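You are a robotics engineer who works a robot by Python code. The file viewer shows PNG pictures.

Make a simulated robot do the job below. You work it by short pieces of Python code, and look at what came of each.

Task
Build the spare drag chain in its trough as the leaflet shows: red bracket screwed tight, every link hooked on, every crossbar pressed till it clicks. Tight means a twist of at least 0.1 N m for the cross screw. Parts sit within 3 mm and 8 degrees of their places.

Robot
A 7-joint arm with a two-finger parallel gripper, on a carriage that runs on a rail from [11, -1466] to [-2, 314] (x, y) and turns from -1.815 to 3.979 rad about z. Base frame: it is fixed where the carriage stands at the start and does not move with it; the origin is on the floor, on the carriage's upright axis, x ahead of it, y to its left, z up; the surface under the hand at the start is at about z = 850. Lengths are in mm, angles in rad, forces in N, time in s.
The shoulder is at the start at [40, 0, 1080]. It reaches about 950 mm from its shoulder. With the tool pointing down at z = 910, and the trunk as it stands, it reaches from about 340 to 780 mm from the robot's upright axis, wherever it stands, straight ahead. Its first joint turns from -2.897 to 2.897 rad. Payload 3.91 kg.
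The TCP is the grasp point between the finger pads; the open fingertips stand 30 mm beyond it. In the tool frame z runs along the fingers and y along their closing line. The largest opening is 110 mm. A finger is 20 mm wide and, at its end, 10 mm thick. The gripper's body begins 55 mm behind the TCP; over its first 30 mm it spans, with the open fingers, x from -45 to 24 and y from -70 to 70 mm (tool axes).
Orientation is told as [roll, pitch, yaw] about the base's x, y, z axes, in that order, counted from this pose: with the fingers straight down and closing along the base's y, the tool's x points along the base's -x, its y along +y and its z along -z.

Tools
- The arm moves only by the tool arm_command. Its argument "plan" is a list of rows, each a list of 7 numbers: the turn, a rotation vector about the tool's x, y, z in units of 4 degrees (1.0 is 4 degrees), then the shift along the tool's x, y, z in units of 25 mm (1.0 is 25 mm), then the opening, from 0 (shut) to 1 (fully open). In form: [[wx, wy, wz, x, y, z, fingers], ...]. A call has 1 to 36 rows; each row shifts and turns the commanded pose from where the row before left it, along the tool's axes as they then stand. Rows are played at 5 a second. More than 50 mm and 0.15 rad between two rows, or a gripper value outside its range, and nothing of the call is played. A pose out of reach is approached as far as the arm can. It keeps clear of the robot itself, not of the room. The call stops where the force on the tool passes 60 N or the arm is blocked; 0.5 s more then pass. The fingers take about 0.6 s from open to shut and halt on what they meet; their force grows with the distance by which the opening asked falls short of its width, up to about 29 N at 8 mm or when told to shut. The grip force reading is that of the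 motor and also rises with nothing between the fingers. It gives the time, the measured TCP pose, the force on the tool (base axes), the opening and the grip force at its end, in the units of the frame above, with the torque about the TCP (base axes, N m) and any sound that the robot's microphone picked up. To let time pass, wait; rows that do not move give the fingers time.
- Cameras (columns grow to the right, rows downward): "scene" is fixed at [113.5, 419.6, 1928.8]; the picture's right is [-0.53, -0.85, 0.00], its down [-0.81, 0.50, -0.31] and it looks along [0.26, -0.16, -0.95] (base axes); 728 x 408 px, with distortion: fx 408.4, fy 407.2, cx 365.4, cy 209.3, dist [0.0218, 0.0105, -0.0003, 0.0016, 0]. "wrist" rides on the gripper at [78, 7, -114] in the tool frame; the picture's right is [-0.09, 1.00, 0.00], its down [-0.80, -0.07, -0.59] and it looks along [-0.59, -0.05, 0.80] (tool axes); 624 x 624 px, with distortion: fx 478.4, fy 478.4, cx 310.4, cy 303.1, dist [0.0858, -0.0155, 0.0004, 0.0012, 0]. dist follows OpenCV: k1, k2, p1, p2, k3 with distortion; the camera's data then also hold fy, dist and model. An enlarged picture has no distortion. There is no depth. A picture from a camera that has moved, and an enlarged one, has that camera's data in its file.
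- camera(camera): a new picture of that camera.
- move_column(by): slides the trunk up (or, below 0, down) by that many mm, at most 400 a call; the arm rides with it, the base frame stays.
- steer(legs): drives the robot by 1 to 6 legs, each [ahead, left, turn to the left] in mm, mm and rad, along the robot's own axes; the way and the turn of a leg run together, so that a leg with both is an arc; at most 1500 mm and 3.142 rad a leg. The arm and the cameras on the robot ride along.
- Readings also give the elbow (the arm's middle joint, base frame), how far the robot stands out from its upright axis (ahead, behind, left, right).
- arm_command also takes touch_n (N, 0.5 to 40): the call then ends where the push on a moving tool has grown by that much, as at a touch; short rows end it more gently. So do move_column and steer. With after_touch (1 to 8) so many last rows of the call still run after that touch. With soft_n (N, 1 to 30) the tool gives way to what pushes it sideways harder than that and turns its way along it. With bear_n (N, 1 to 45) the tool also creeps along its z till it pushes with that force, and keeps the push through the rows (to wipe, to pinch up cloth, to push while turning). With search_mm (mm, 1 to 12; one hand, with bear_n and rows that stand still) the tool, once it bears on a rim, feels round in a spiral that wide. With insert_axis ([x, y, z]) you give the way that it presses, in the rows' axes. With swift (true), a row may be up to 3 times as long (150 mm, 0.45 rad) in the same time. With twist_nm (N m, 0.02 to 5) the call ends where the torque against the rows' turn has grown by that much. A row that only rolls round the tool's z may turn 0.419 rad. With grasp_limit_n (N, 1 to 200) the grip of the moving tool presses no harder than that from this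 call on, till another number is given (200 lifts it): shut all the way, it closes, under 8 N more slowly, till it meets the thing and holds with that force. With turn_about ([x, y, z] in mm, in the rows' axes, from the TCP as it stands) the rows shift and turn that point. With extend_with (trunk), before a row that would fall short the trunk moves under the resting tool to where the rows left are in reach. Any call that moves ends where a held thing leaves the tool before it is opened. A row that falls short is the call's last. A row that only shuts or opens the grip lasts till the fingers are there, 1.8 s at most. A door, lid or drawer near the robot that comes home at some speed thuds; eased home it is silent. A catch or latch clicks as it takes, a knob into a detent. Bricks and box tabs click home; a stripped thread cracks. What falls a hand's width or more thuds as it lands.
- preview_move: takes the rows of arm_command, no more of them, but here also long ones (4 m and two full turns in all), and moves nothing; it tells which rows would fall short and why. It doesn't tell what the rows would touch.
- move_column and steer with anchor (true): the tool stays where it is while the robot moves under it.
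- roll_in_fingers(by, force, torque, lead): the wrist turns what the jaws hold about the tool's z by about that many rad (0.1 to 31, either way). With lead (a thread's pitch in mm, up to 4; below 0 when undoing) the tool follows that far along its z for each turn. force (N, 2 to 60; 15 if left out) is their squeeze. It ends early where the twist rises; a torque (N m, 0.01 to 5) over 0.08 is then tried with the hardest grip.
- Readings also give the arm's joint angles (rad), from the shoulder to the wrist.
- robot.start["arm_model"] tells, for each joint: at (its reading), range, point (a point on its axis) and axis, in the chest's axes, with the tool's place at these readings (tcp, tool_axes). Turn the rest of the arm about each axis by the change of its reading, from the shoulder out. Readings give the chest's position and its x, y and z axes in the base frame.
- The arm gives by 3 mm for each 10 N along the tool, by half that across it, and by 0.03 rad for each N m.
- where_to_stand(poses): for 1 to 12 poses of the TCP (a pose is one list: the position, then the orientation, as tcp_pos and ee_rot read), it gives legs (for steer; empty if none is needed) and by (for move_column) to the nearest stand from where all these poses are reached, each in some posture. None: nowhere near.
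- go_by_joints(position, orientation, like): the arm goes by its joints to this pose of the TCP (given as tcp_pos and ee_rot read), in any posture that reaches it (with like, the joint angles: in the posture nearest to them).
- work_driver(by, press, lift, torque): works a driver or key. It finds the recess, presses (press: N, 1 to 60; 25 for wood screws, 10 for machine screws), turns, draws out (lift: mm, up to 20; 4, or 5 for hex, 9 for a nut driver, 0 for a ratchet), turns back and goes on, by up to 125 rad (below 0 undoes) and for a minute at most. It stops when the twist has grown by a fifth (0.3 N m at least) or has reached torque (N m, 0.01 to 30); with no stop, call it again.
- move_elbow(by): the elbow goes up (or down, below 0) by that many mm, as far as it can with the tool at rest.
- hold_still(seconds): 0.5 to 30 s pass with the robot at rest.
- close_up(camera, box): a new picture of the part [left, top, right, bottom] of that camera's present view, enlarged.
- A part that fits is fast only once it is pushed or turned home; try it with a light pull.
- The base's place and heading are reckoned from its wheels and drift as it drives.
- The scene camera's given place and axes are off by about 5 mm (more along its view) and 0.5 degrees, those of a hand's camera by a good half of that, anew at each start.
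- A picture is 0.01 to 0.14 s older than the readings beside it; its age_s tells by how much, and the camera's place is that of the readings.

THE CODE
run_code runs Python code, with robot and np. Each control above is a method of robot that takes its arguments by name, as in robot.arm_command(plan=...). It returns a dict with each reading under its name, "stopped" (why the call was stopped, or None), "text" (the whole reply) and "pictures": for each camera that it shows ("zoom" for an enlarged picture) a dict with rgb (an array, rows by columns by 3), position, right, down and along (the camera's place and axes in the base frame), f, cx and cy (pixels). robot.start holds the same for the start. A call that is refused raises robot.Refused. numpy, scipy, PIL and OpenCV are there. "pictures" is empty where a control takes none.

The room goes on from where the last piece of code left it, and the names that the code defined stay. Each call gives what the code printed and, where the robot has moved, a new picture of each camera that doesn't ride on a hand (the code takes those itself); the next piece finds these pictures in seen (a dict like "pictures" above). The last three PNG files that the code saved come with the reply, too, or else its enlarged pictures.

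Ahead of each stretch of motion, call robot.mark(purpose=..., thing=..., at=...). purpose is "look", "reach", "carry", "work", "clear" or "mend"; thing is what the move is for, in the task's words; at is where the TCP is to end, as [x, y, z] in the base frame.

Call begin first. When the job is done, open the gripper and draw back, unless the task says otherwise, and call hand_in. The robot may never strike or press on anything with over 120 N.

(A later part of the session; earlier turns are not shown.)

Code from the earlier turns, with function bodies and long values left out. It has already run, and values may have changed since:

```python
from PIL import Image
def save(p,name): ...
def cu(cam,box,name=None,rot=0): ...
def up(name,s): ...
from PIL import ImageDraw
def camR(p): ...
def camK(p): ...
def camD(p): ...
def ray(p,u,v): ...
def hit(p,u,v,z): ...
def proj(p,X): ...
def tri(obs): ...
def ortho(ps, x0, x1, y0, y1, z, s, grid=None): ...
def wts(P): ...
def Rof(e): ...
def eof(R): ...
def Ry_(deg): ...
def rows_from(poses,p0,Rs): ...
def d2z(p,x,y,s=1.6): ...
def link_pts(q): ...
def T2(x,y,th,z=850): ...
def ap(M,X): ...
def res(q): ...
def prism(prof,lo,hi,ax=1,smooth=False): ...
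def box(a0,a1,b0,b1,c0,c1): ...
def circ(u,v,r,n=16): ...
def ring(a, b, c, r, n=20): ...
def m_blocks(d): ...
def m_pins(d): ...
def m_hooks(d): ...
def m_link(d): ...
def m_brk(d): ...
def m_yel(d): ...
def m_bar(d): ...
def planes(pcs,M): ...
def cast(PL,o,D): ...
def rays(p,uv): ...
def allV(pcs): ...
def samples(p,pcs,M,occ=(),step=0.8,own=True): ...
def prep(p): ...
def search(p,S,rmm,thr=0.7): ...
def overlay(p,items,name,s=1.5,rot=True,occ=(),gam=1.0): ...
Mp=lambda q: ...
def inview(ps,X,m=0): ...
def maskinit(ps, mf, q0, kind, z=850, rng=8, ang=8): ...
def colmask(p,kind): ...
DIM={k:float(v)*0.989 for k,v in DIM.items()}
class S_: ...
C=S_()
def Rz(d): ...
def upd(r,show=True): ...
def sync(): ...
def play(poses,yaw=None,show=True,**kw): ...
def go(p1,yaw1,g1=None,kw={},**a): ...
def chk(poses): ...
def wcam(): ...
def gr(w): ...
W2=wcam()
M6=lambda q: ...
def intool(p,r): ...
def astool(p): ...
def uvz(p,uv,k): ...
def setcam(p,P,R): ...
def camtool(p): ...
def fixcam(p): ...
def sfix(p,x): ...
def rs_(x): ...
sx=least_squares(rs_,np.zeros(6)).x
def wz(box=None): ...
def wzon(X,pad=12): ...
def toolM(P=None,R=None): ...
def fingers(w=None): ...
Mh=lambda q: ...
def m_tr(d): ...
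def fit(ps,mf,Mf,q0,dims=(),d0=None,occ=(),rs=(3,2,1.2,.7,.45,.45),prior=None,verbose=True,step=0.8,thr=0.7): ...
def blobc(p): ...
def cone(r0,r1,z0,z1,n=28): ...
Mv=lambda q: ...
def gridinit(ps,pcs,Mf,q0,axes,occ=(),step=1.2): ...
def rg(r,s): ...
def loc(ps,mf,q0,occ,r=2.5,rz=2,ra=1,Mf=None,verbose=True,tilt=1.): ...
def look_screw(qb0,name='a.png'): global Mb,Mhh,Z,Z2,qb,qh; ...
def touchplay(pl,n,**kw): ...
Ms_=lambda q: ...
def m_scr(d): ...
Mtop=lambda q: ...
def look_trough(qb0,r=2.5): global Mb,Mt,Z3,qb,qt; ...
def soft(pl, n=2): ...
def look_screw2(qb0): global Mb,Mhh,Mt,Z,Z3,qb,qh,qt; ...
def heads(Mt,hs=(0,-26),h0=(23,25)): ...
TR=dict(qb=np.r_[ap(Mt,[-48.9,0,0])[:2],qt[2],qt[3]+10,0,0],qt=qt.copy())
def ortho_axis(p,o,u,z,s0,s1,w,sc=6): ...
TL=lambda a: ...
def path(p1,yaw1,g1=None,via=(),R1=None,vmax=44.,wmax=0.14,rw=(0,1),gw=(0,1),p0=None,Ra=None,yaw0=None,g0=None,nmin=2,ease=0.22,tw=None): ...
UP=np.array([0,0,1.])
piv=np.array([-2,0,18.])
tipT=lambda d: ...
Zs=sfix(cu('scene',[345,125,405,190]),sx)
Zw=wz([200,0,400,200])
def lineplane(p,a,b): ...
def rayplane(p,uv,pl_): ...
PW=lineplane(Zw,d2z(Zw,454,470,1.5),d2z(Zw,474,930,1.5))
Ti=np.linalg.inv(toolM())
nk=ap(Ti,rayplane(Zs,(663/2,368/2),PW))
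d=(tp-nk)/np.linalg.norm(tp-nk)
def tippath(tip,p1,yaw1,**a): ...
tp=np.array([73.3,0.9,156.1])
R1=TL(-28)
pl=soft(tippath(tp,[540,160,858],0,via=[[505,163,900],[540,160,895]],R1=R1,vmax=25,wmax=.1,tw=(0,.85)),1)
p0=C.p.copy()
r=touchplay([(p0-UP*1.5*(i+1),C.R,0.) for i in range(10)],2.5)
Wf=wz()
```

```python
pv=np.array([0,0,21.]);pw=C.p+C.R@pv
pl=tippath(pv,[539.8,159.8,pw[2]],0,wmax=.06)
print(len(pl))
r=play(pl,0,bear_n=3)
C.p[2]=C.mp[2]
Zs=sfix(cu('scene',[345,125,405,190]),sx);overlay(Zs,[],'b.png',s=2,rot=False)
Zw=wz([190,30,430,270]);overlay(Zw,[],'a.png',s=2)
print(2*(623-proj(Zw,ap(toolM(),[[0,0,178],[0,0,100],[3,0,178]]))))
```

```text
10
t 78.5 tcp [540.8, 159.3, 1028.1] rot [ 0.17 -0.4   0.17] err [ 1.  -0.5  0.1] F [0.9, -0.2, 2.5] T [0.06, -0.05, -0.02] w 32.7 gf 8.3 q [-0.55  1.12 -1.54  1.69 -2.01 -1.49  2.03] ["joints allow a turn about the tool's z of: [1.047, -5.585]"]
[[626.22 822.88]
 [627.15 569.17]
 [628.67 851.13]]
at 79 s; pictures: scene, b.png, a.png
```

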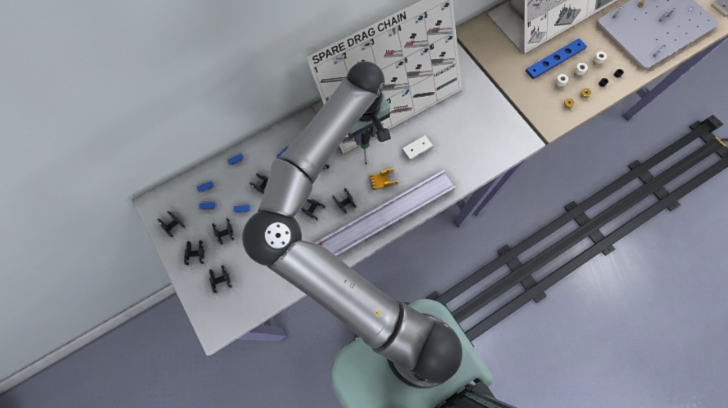

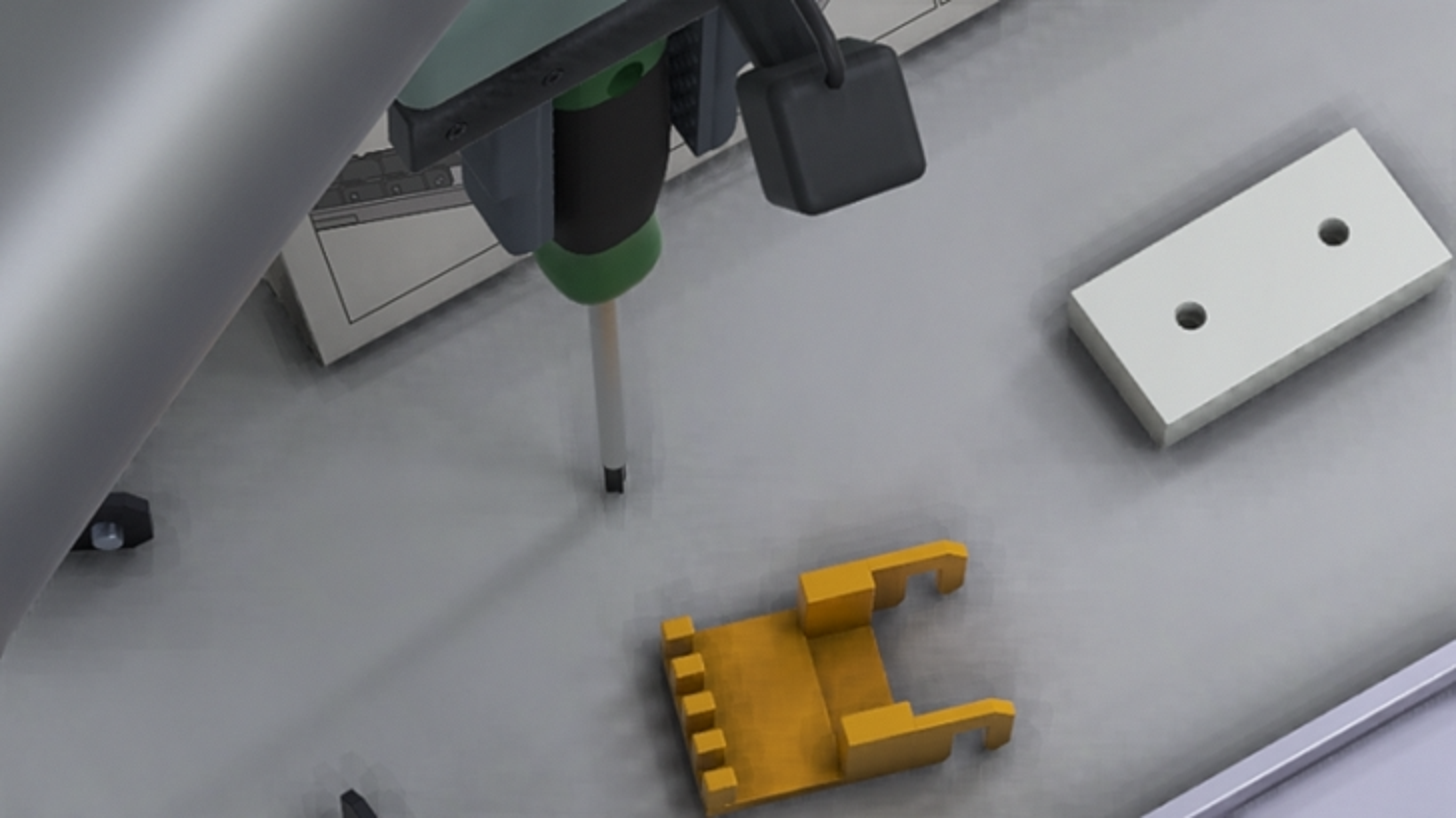

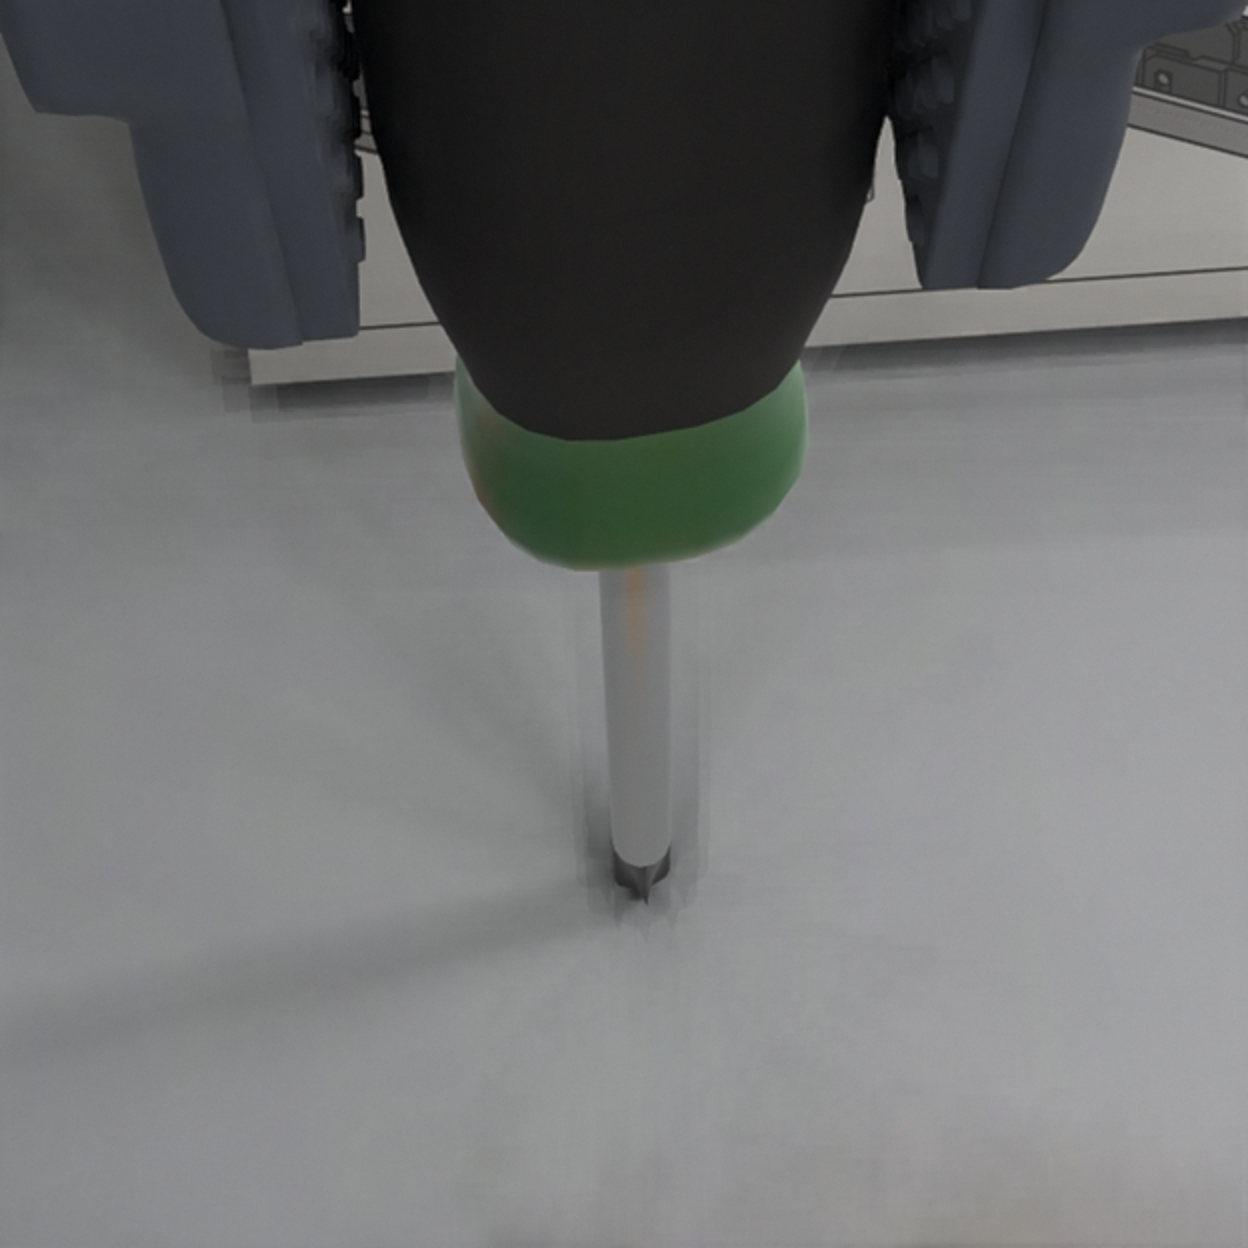

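```python
uv=proj(setcam(W2,C.p,C.R),ap(toolM(),[5,0,172]));Zt=wz([uv[0]-26,uv[1]-26,uv[0]+26,uv[1]+26]);overlay(Zt,[],'a.png',s=1.5)
Ti=np.linalg.inv(toolM())
Wf=wz();overlay(Wf,[],'b.png',s=1.5)
PW=lineplane(Zw,d2z(Zw,634,580,2),d2z(Zw,641,840,2));PS=lineplane(Zs,(602/2,310/2),(613/2,460/2))
dd=np.cross(PW[0],PS[0]);dd/=-dd[2];pt=np.linalg.solve([PW[0],PS[0],UP],[PW[1],PS[1],850.5]);print('axis by two planes: tip',ap(Ti,pt),'at pads',ap(Ti,pt-dd*160))
```

```text
axis by two planes: tip [  4.59  -1.23 177.6 ] at pads [-1.79  0.43 17.6 ]
at 79 s; pictures: a.png, b.png
```

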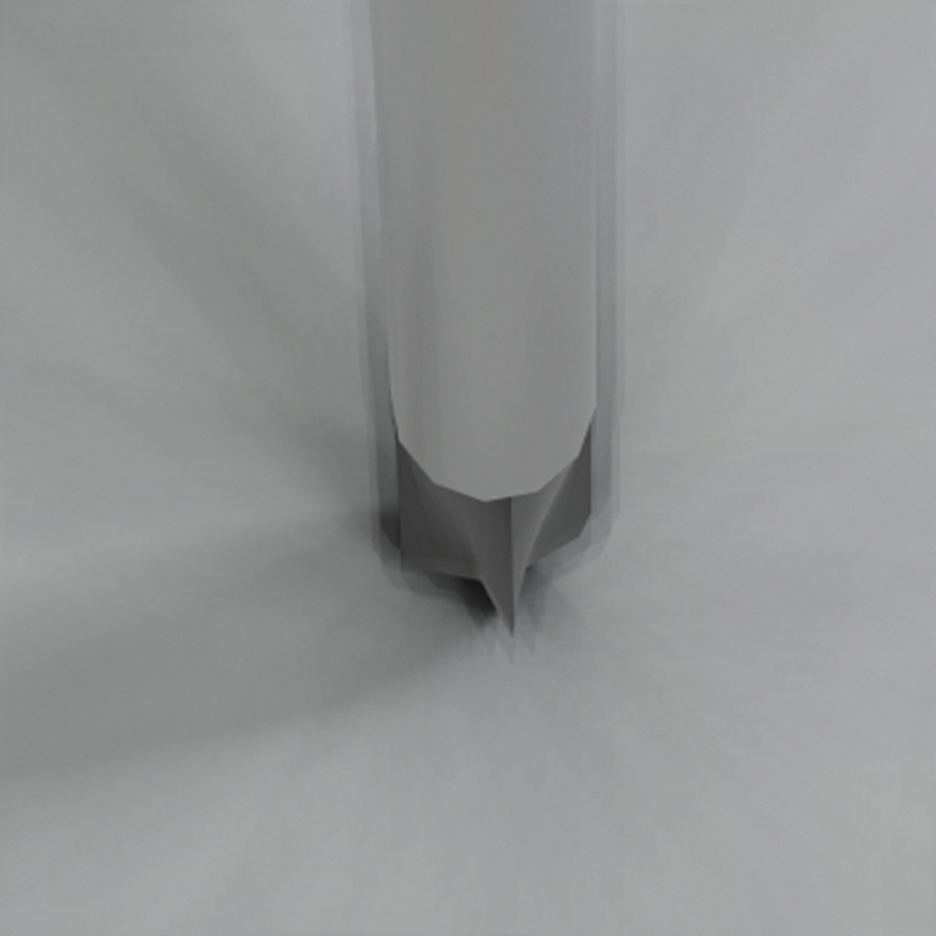

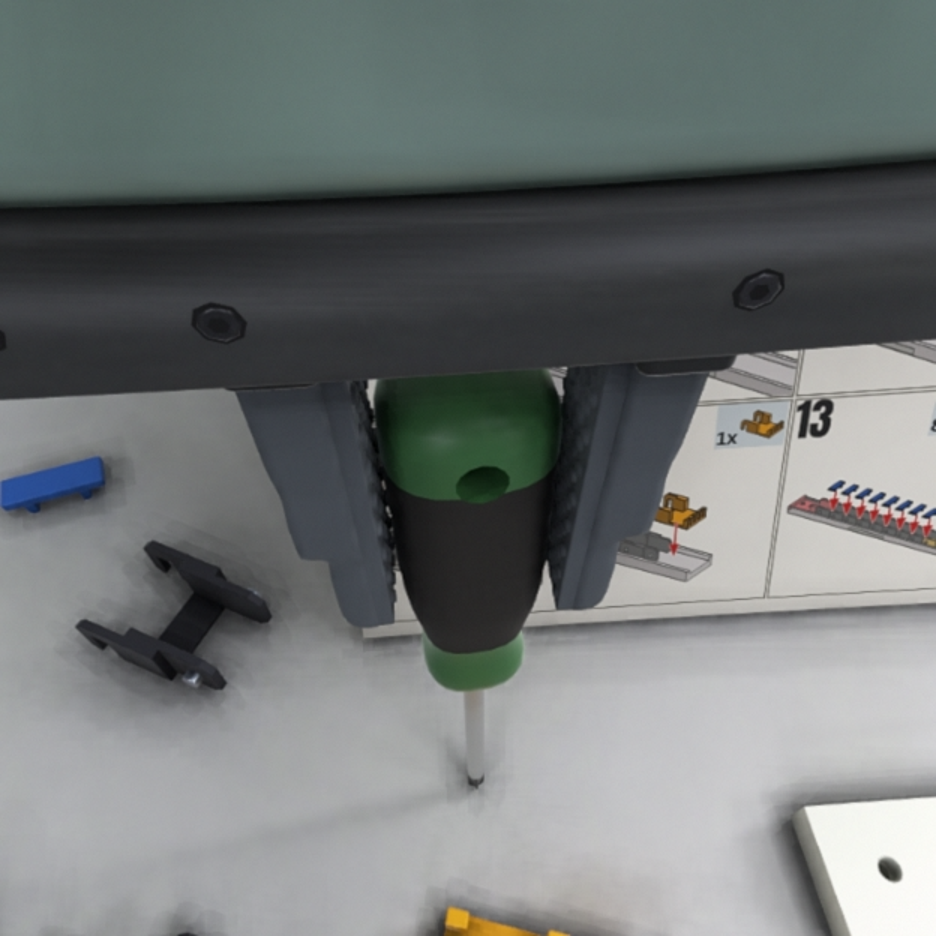

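```python
def tool_at(p,uv,zt):
    Ti=np.linalg.inv(toolM());o=ap(Ti,p['position']);d=Ti[:3,:3]@ray(p,*uv);return o+d*(zt-o[2])/d[2]
c=tool_at(Zt,d2z(Zt,496,537,1.5),173.6);c2=tool_at(Zt,d2z(Zt,493,395,1.5),164.1);print(c,c2)
off=np.array([c[0]+.3,0,0]);p0=C.p.copy();dv=C.R@off
r=play([(p0+dv*f,C.R,0.) for f in(.3,.6,.85,1)],bear_n=3);C.p[2]=C.mp[2]
def tipzoom(x=0,y=0,z=172,name='a.png'):
    uv=proj(setcam(W2,C.p,C.R),ap(toolM(),[x,y,z]));Zt=wz([uv[0]-26,uv[1]-26,uv[0]+26,uv[1]+26]);im=overlay(Zt,[],None,s=1.5);d=ImageDraw.Draw(im)
    for X,col in(([0,0,173.6],(0,255,0)),([2,0,173.6],(255,255,0)),([0,2,173.6],(0,255,255))):
        u,v=935-((proj(Zt,ap(toolM(),X))+.5)*1.5-.5);d.ellipse([u-3,v-3,u+3,v+3],outline=col)
    im.save(name);return Zt
Zt=tipzoom()
```

```text
[  6.8   -0.97 173.6 ] [  5.07  -0.98 164.1 ]
t 79.7 tcp [534.2, 158.7, 1027.5] rot [ 0.29 -0.29  0.17] err [ 1.5 -1.1 -0.6] F [1.0, 0.0, 2.6] T [0.04, -0.06, 0.01] w 32.3 gf 8.2 q [-0.56  1.12 -1.54  1.71 -2.01 -1.49  2.01] ["joints allow a turn about the tool's z of: [1.047, -5.585]"]
at 80 s; pictures: scene, a.png
```

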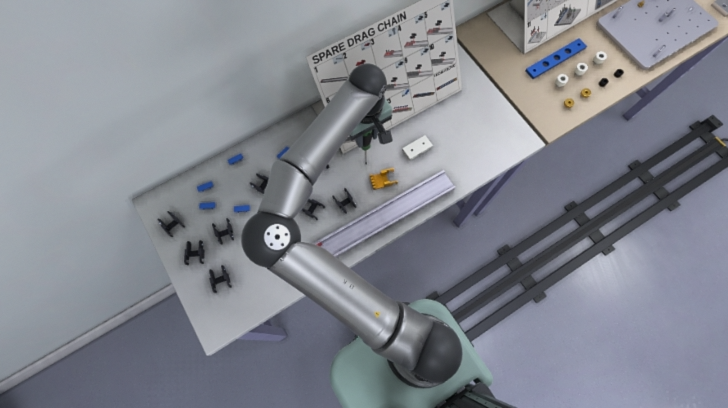

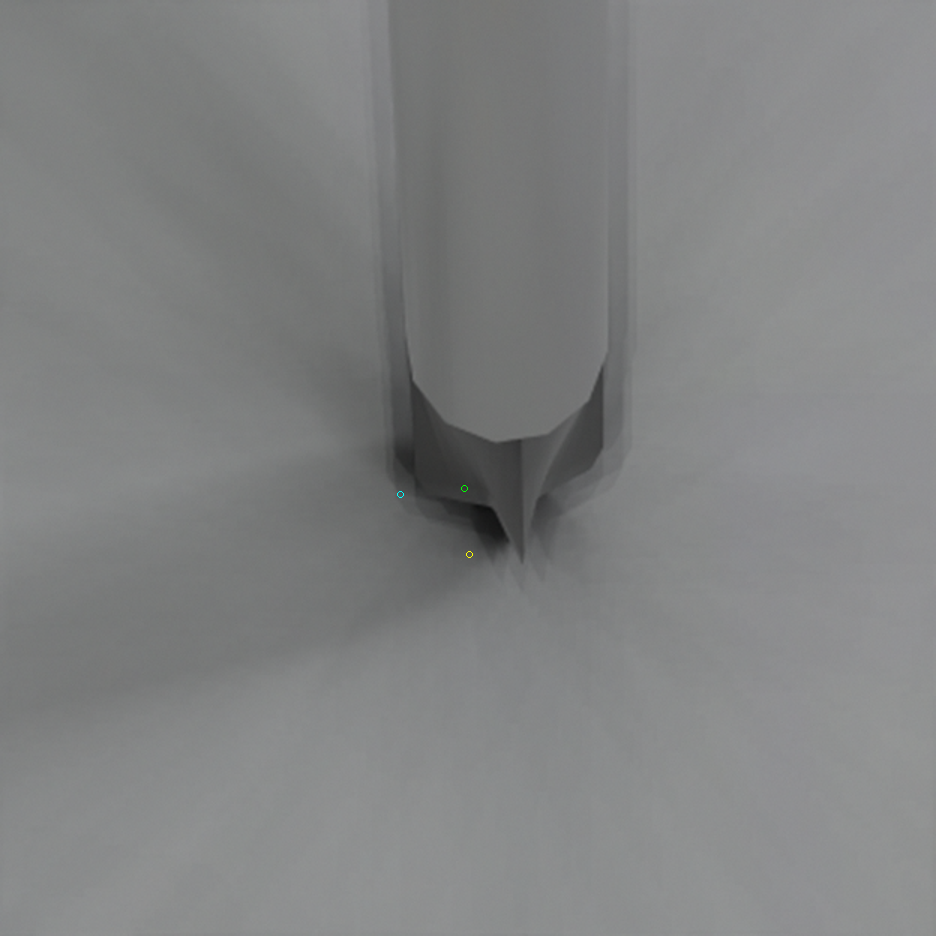

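```python
robot.mark(purpose='carry',thing='screwdriver',at=[378,467.5,1058])
r=play([(C.p,C.R,0.)],grasp_limit_n=200)
sA=ap(M6(TR['qt']),[0,0,23.5]);print(sA)
tgt=sA+UP*(177.3+8)
pl=soft(path(tgt,90,via=[C.p+UP*70,tgt+UP*40],rw=(.1,.9)));print(len(pl))
r=robot.preview_move(plan=rows_from(pl,C.p,C.R));print(r['text']);assert 'every row' in r['text']
r=play(pl,90);print(r['elbow'])
Zt=tipzoom(0,0,178)
Z3=wzon(ap(M6(TR['qb']),[[-32,-30,24],[-32,30,24],[70,32,0],[70,-32,0]]));overlay(Z3,[],'b.png',s=2)
```

```text
t 80.4 tcp [534.3, 159.0, 1027.5] rot [ 0.17 -0.29  0.06] err [ 1.6 -0.8  0. ] F [0.3, 0.0, 3.0] T [0.12, -0.12, -0.01] w 31.8 gf 28.4 q [-0.56  1.12 -1.55  1.71 -2.01 -1.49  2.02] ['mean force: [0.66, 0.1, 2.63]', "joints allow a turn about the tool's z of: [1.047, -5.585]"]
[378.08 467.65 874.17]
18
every row is in reach
t 84.4 tcp [378.4, 465.5, 1059.3] rot [-0.17 -0.11 89.9 ] err [ 0.3 -2.2 -0.2] F [0.2, -0.2, -1.0] T [0.02, 0.0, 0.02] w 31.8 gf 27.9 q [-1.64  0.88 -1.76  2.17 -2.24 -1.33  1.08] ["joints allow a turn about the tool's z of: [2.269, -4.712]"]
[53.0, 604.7, 1325.8]
at 84 s; pictures: scene, a.png, b.png
```

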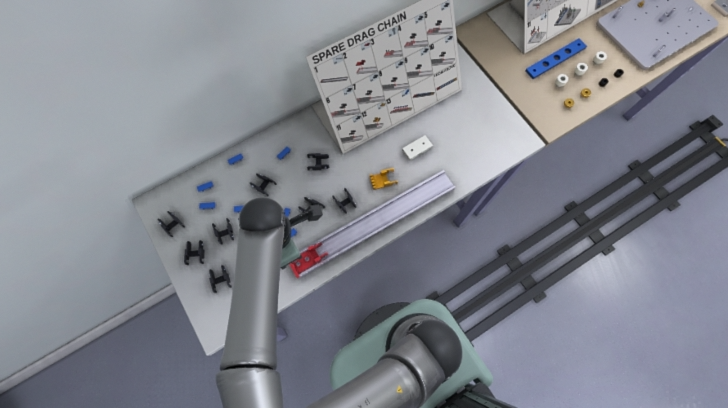

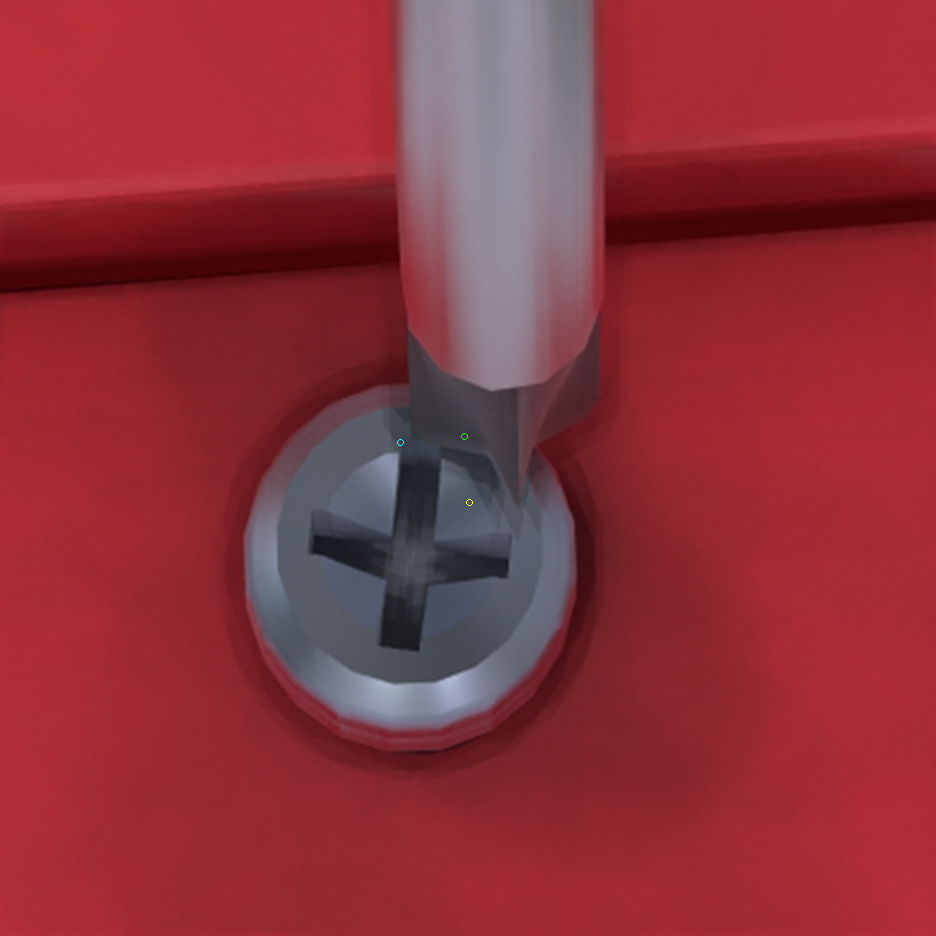

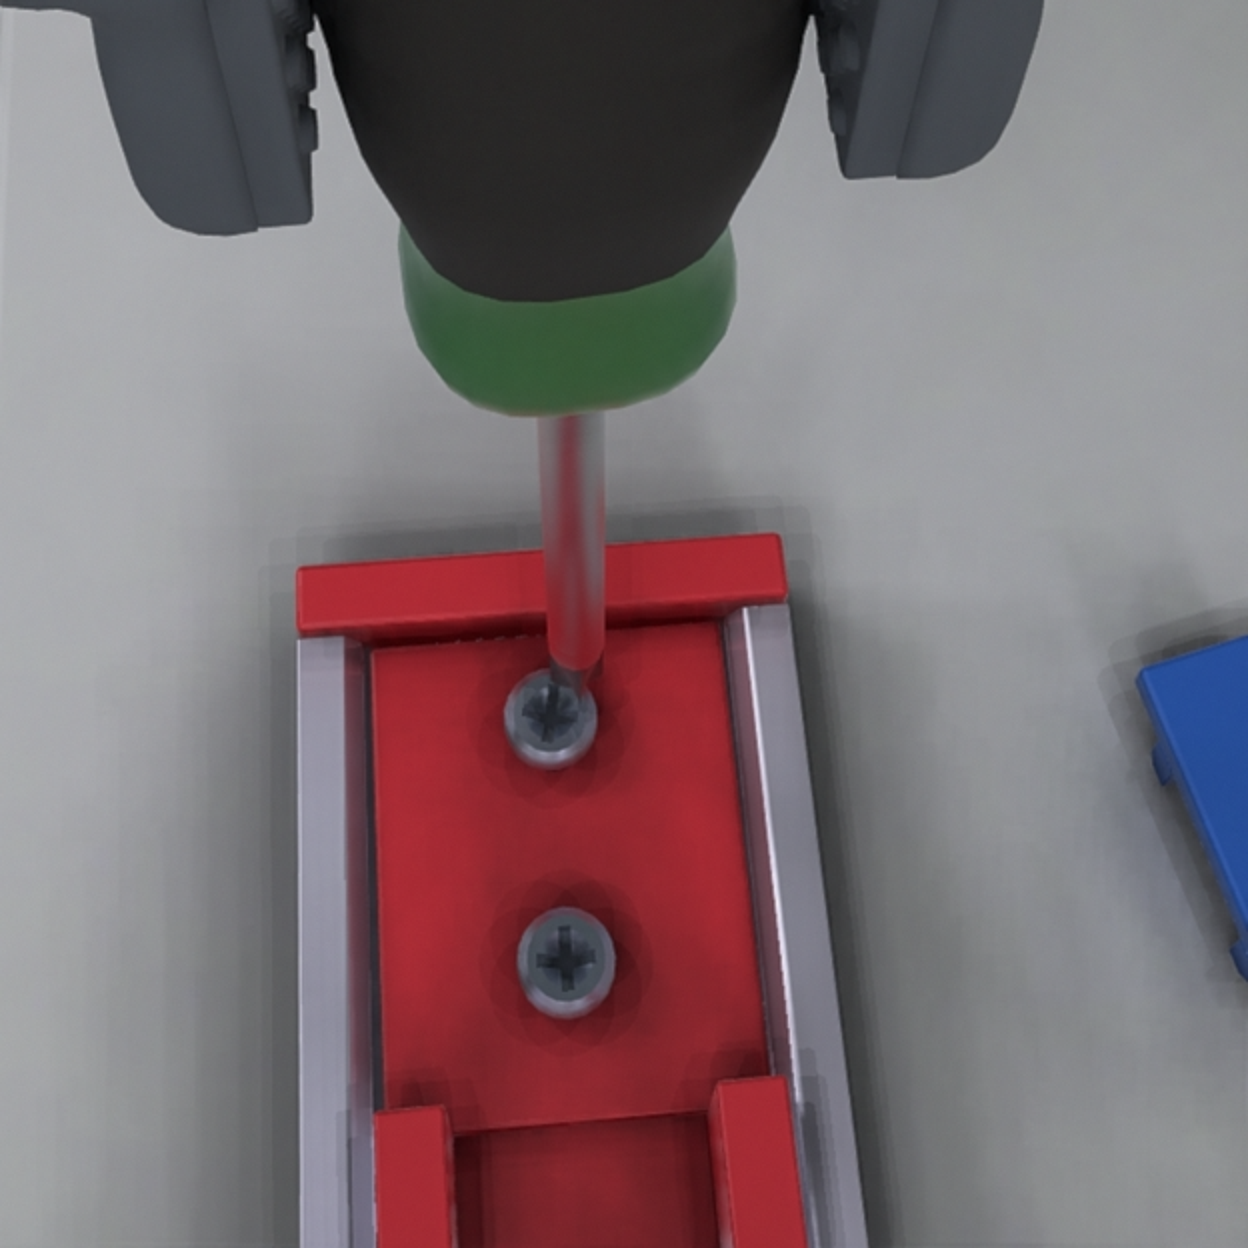

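```python
qt,_,Mt=loc([Z3],m_tr,TR['qt'],fingers()+planes(m_brk(DIM),M6(TR['qb']))+planes([box(-16,16,-16,16,0,85),box(-3.5,3.5,-3.5,3.5,85,178)],toolM()),r=3)
zs=(np.linalg.inv(toolM())@Mt@[0,0,23.5,1])[2]
tipc=tool_at(Zt,d2z(Zt,505,418,1.5),173.4);hd=tool_at(Zt,d2z(Zt,409.5,546,1.5),zs);print('tip',tipc,'head',hd,'model',ap(np.linalg.inv(toolM())@Mt,[0,0,23.5]))
dv=C.R@np.array([hd[0]-tipc[0],hd[1]-tipc[1],0])*0.9+UP*(-2.5);p0=C.p.copy();print(dv)
r=play([(p0+dv*f,C.R,0.) for f in(.4,.75,.93,1)])
Zt=tipzoom(0,0,178)
cu('scene',[285,245,325,280],'b.png');up('b.png',1.5)
```

```text
fit [376.37, 467.99, 88.98, 850.71, -0.14, -0.36]  n 583 med 0.063 in 0.78
tip [ -0.38  -1.32 173.4 ] head [  0.11   1.78 185.27] model [ -0.19   1.77 185.27]
[-2.79 -0.45 -2.5 ]
t 85.4 tcp [375.3, 466.7, 1056.9] rot [-0.17 -0.11 89.9 ] err [ 0.  -0.5 -0.1] F [-0.4, -0.1, -1.4] T [0.01, 0.04, 0.04] w 31.8 gf 28.4 q [-1.66  0.88 -1.76  2.18 -2.24 -1.32  1.08] ["joints allow a turn about the tool's z of: [2.269, -4.712]"]
at 85 s; pictures: scene, a.png, b.png
```

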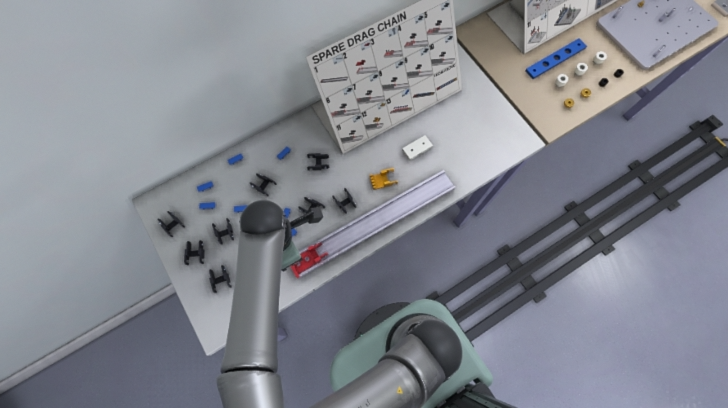

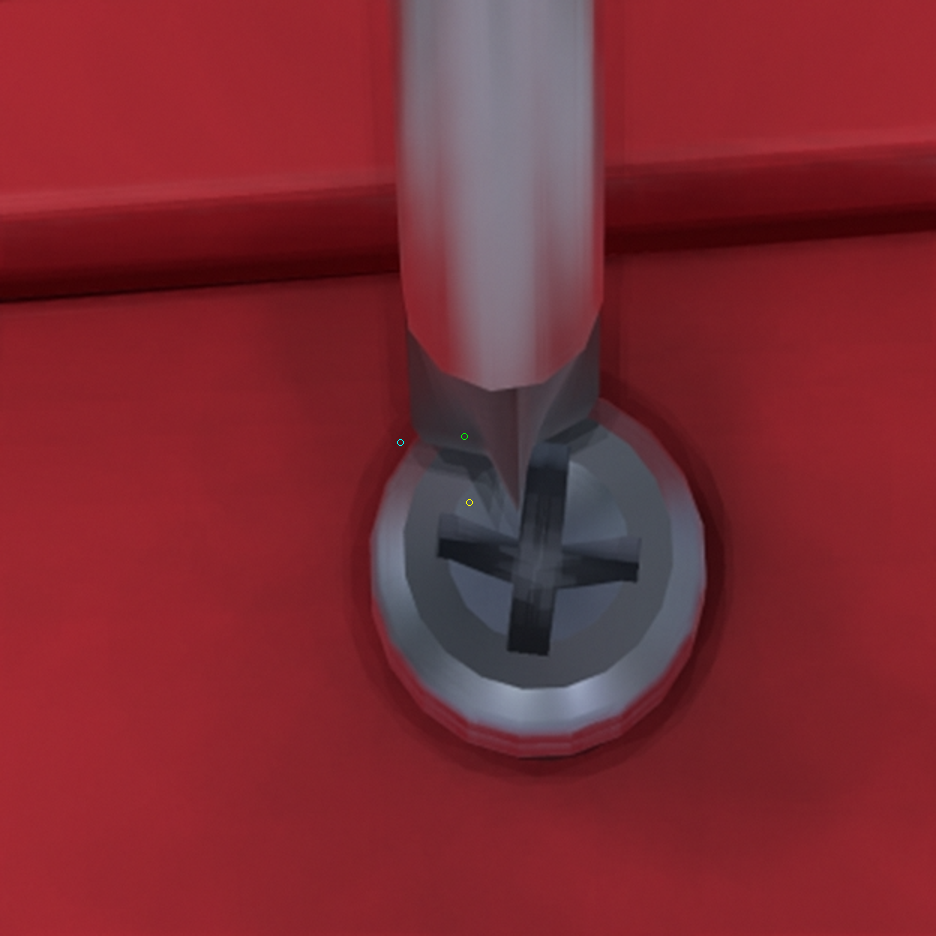

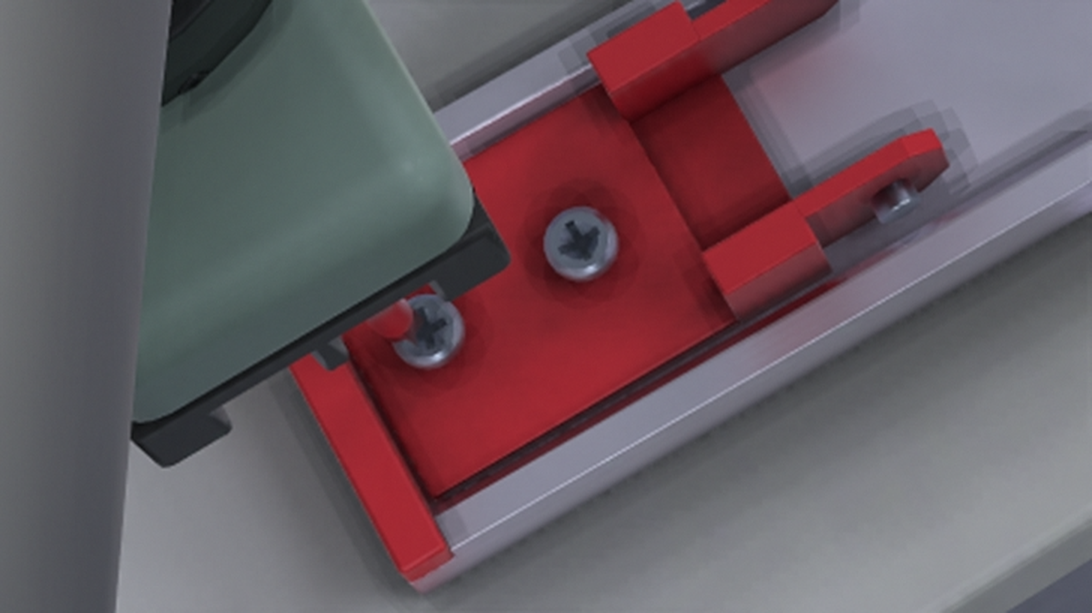

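```python
dv=C.R@np.array([1.2,-0.5,0]);p0=C.p.copy()
r=play([(p0+dv*f,C.R,0.) for f in(.6,1)])
Zt=tipzoom(0,0,178,'b.png')
robot.mark(purpose='work',thing='outer cross screw',at=(C.p-UP*12).tolist())
r=robot.work_driver(by=45,press=10,lift=4,torque=0.25);upd(r);print(r['text']);sync()
Zt=tipzoom(0,0,178)
```

```text
t 85.9 tcp [375.0, 465.4, 1056.7] rot [-0.17 -0.11 89.9 ] err [-0.8 -0.6 -0.3] F [0.3, -0.4, -0.8] T [0.01, -0.01, -0.01] w 31.8 gf 28.5 q [-1.65  0.88 -1.76  2.18 -2.24 -1.32  1.07] ["joints allow a turn about the tool's z of: [2.269, -4.712]"]
t 141.6 tcp [377.6, 466.3, 1052.8] rot [0.52 0.17 3.72] err [ 1.8  0.3 -4.2] F [1.2, 0.1, -0.9] T [0.02, -0.01, 0.0] w 31.7 gf 27.6 q [-1.48  1.36 -1.97  2.17 -1.97 -1.78  2.31] ['turned: 13.893']
time_s: 141.6
tcp_pos: [377.6, 466.3, 1052.8]
ee_rot: [0.009, 0.003, 0.065]
ft_force: [1.2, 0.1, -0.9]
torque: [0.02, -0.01, 0.0]
width: 31.7
gripper_force: 27.6
joint angles: [-1.482, 1.365, -1.974, 2.175, -1.972, -1.782, 2.306]
elbow: [103.5, 682.1, 1173.2]
trunk travel left (down, up): [-525.0, 65.0]
robot x, y, heading: [-4.4, 320.2, 0.005]
stands out: [436.0, 209.0, 442.0, 1994.0]
chest position: [-2.8, 317.8, 1079.8]
chest axes: [[1.0, 0.0049, 0.0], [-0.0049, 1.0, 0.0], [0.0, 0.0, 1.0]]
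turned: 13.893
at 142 s; pictures: scene, b.png, a.png
```

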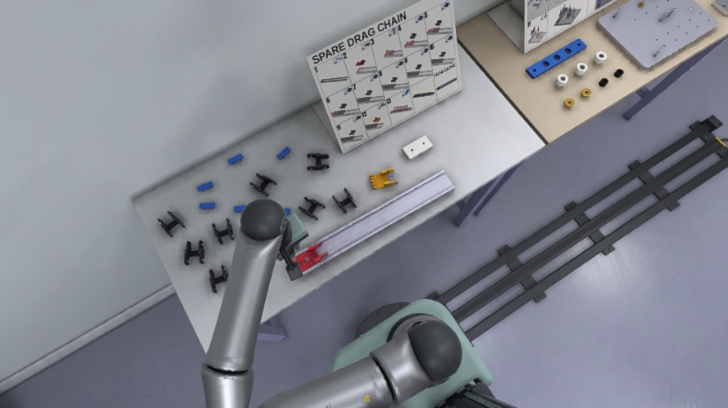

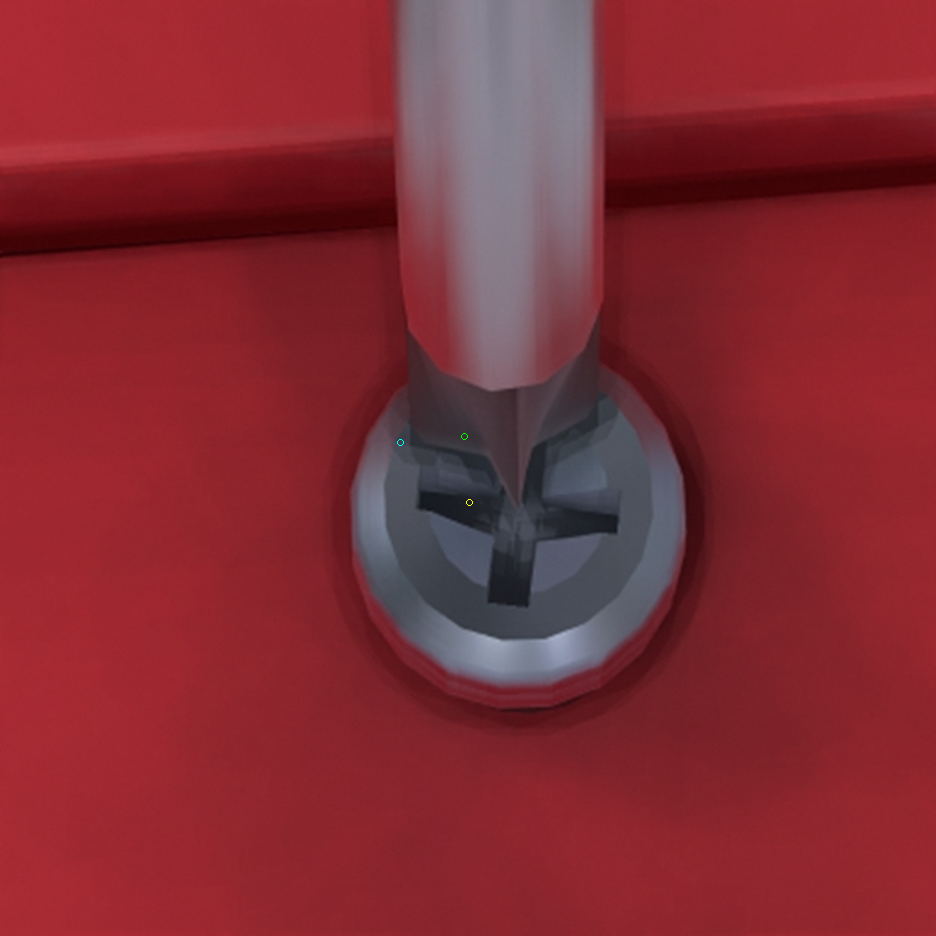

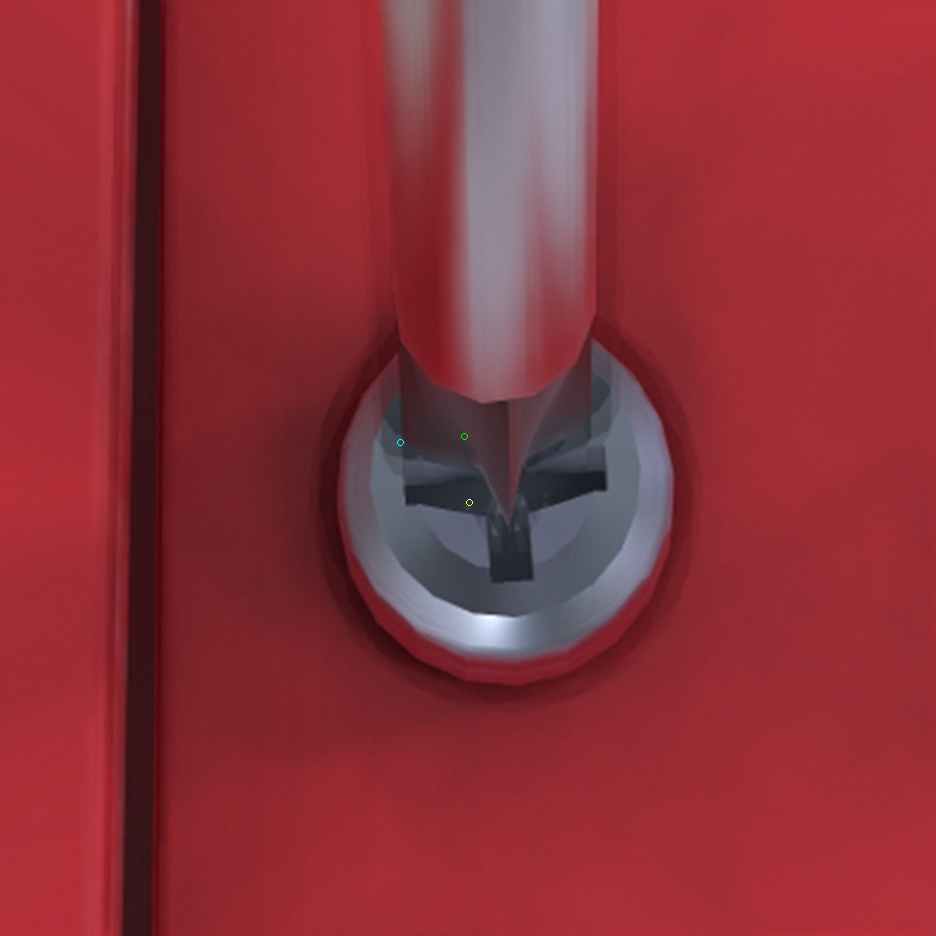

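```python
def drv_occ(): return fingers()+planes([box(-16,16,-16,16,0,85),box(-4,3.5,-5,2.5,85,177)],toolM())
def screwstate(h0=(21,23.5)):
    global qt,Mt,Z3
    Z3=wzon(ap(M6(TR['qb']),[[-10,-30,24],[-10,30,24],[70,32,0],[70,-32,0]]))
    qt,_,Mt=loc([Z3],m_tr,qt,drv_occ()+planes(m_brk(DIM),M6(np.r_[ap(M6(qt),[-48.7,0,0])[:2],qt[2],qt[3]+10,0,0])),r=3,rz=1)
    ims=[];out=[]
    for a,h in zip((0,-26),h0):
        Zs=wzon(ap(Mt,[[a,0,14],[a,0,26]]),0);Ma_=lambda q:Mt@T2(a+q[1],q[2],0,q[0]-DIM['Ls']-DIM['hh']);mh=lambda d:m_scr(d)[1:]
        q=gridinit([Zs],mh(DIM),Ma_,[h,0,0],{0:rg(5,.5),1:rg(.3,.3),2:rg(.3,.3)},drv_occ(),step=.4)
        q,_,M=fit([Zs],mh,Ma_,q,rs=(.5,.3,.2),step=.3,occ=drv_occ(),prior=[.01,0,0],verbose=False)
        top=ap(M,[0,0,DIM['Ls']+DIM['hh']]);out.append(top);o=ap(np.linalg.inv(Mt),Zs['position']);t=ap(np.linalg.inv(Mt),top);d=t-o
        k=((np.array([a,0])-o[:2])@d[:2])/(d[:2]@d[:2]);t2=o+d*k
        print('screw',a,'top',t.round(2),'slid to axis',t2.round(2),'gap %.2f'%(t2[2]-DIM['hh']-10-DIM['bT']));ims.append(overlay(Zs,[(mh(DIM),M)],None,s=1.2,occ=drv_occ()))
    im=Image.new('RGB',(sum(i.width for i in ims),ims[0].height));x=0
    for i in ims: im.paste(i,(x,0));x+=i.width
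    im.save('a.png');overlay(Z3,[(m_tr(DIM),Mt)],'b.png',s=1.8,occ=drv_occ());return out
tops=screwstate()
```

```text
fit [377.85, 466.34, 88.88, 850.59, 0.01, -0.36]  n 495 med 0.044 in 0.85
screw 0 top [ 0.37  1.48 26.96] slid to axis [ 0.34 -0.01 21.35] gap 2.85
screw -26 top [-25.25   1.32  28.07] slid to axis [-25.76  -0.09  22.77] gap 4.26
at 142 s; pictures: a.png, b.png
```

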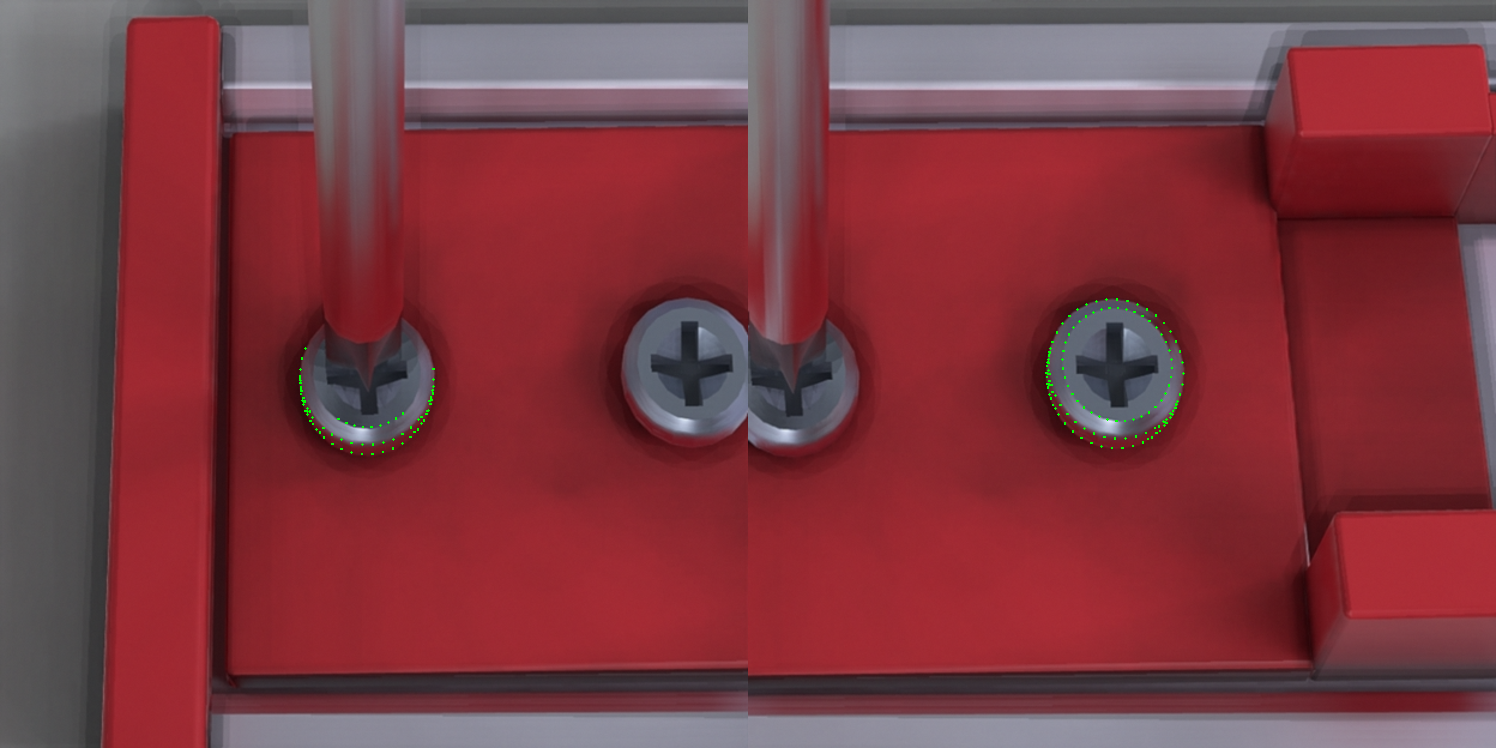

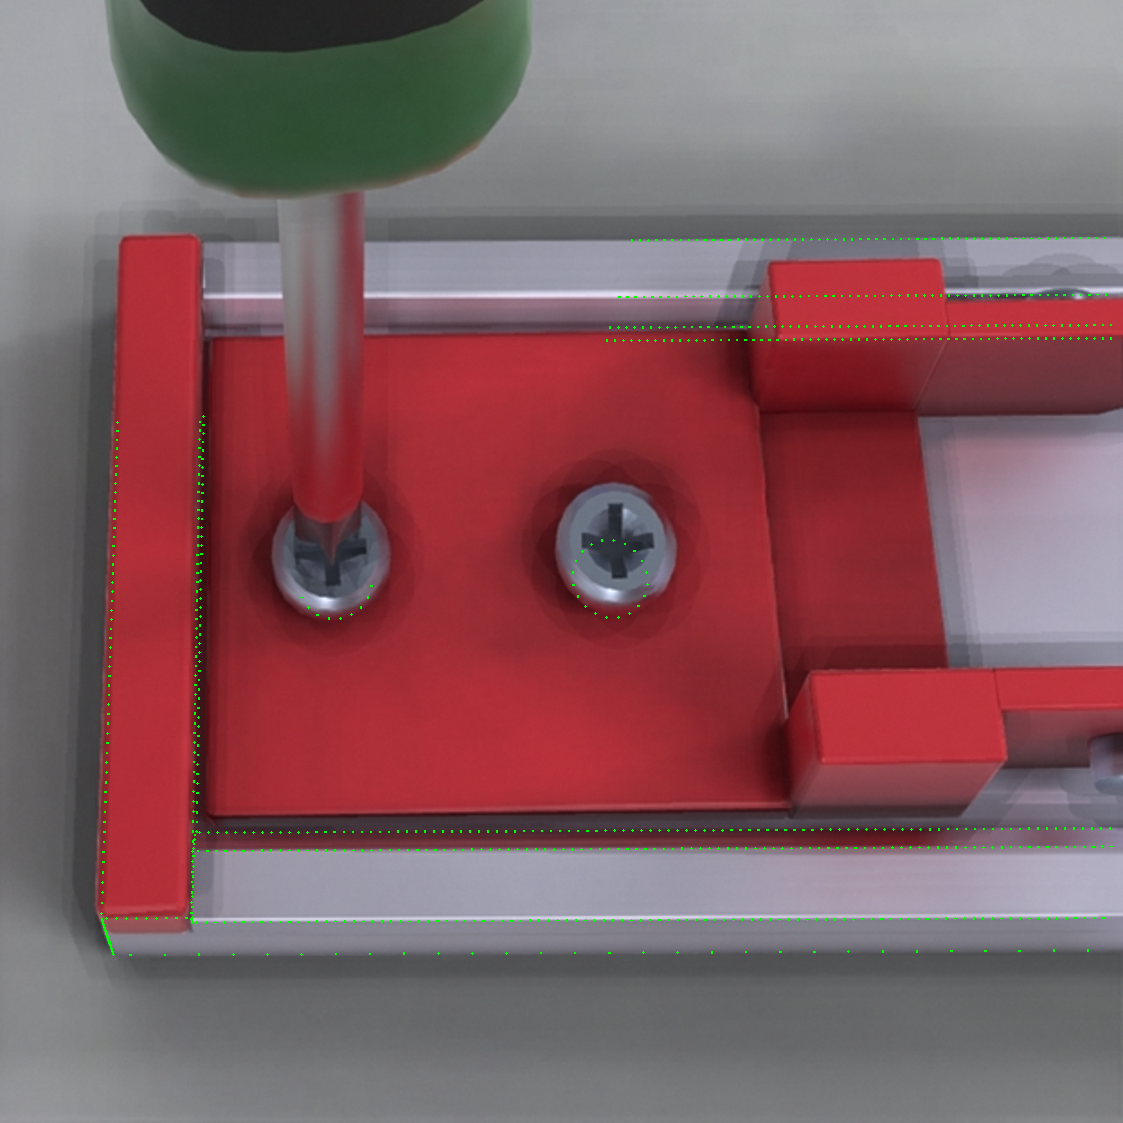

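```python
r=robot.work_driver(by=45,press=10,lift=4,torque=0.25);upd(r);print(r['elbow']);sync()
Zt=tipzoom(0,0,178,'c.png');tops=screwstate((19.5,23.5))
```

```text
t 175.2 tcp [376.1, 465.4, 1046.0] rot [  0.06   0.23 146.1 ] err [-1.5 -0.9 -6.8] F [0.3, -0.3, 1.4] T [-0.01, 0.03, -0.02] w 31.7 gf 27.8 q [-1.61  1.03 -1.8   2.19 -2.13 -1.43 -0.01] ['turned: 11.816', 'stopped: the twist has grown']
[64.9, 642.4, 1282.3]
fit [376.39, 466.48, 88.6, 850.23, -0.22, -0.18]  n 545 med 0.089 in 0.80
screw 0 top [1.84 3.36 4.39] slid to axis [-0.44  0.33 18.48] gap -0.03
screw -26 top [-26.81  -1.34  29.03] slid to axis [-26.33   0.11  22.34] gap 3.83
at 175 s; pictures: scene, c.png, a.png, b.png
```

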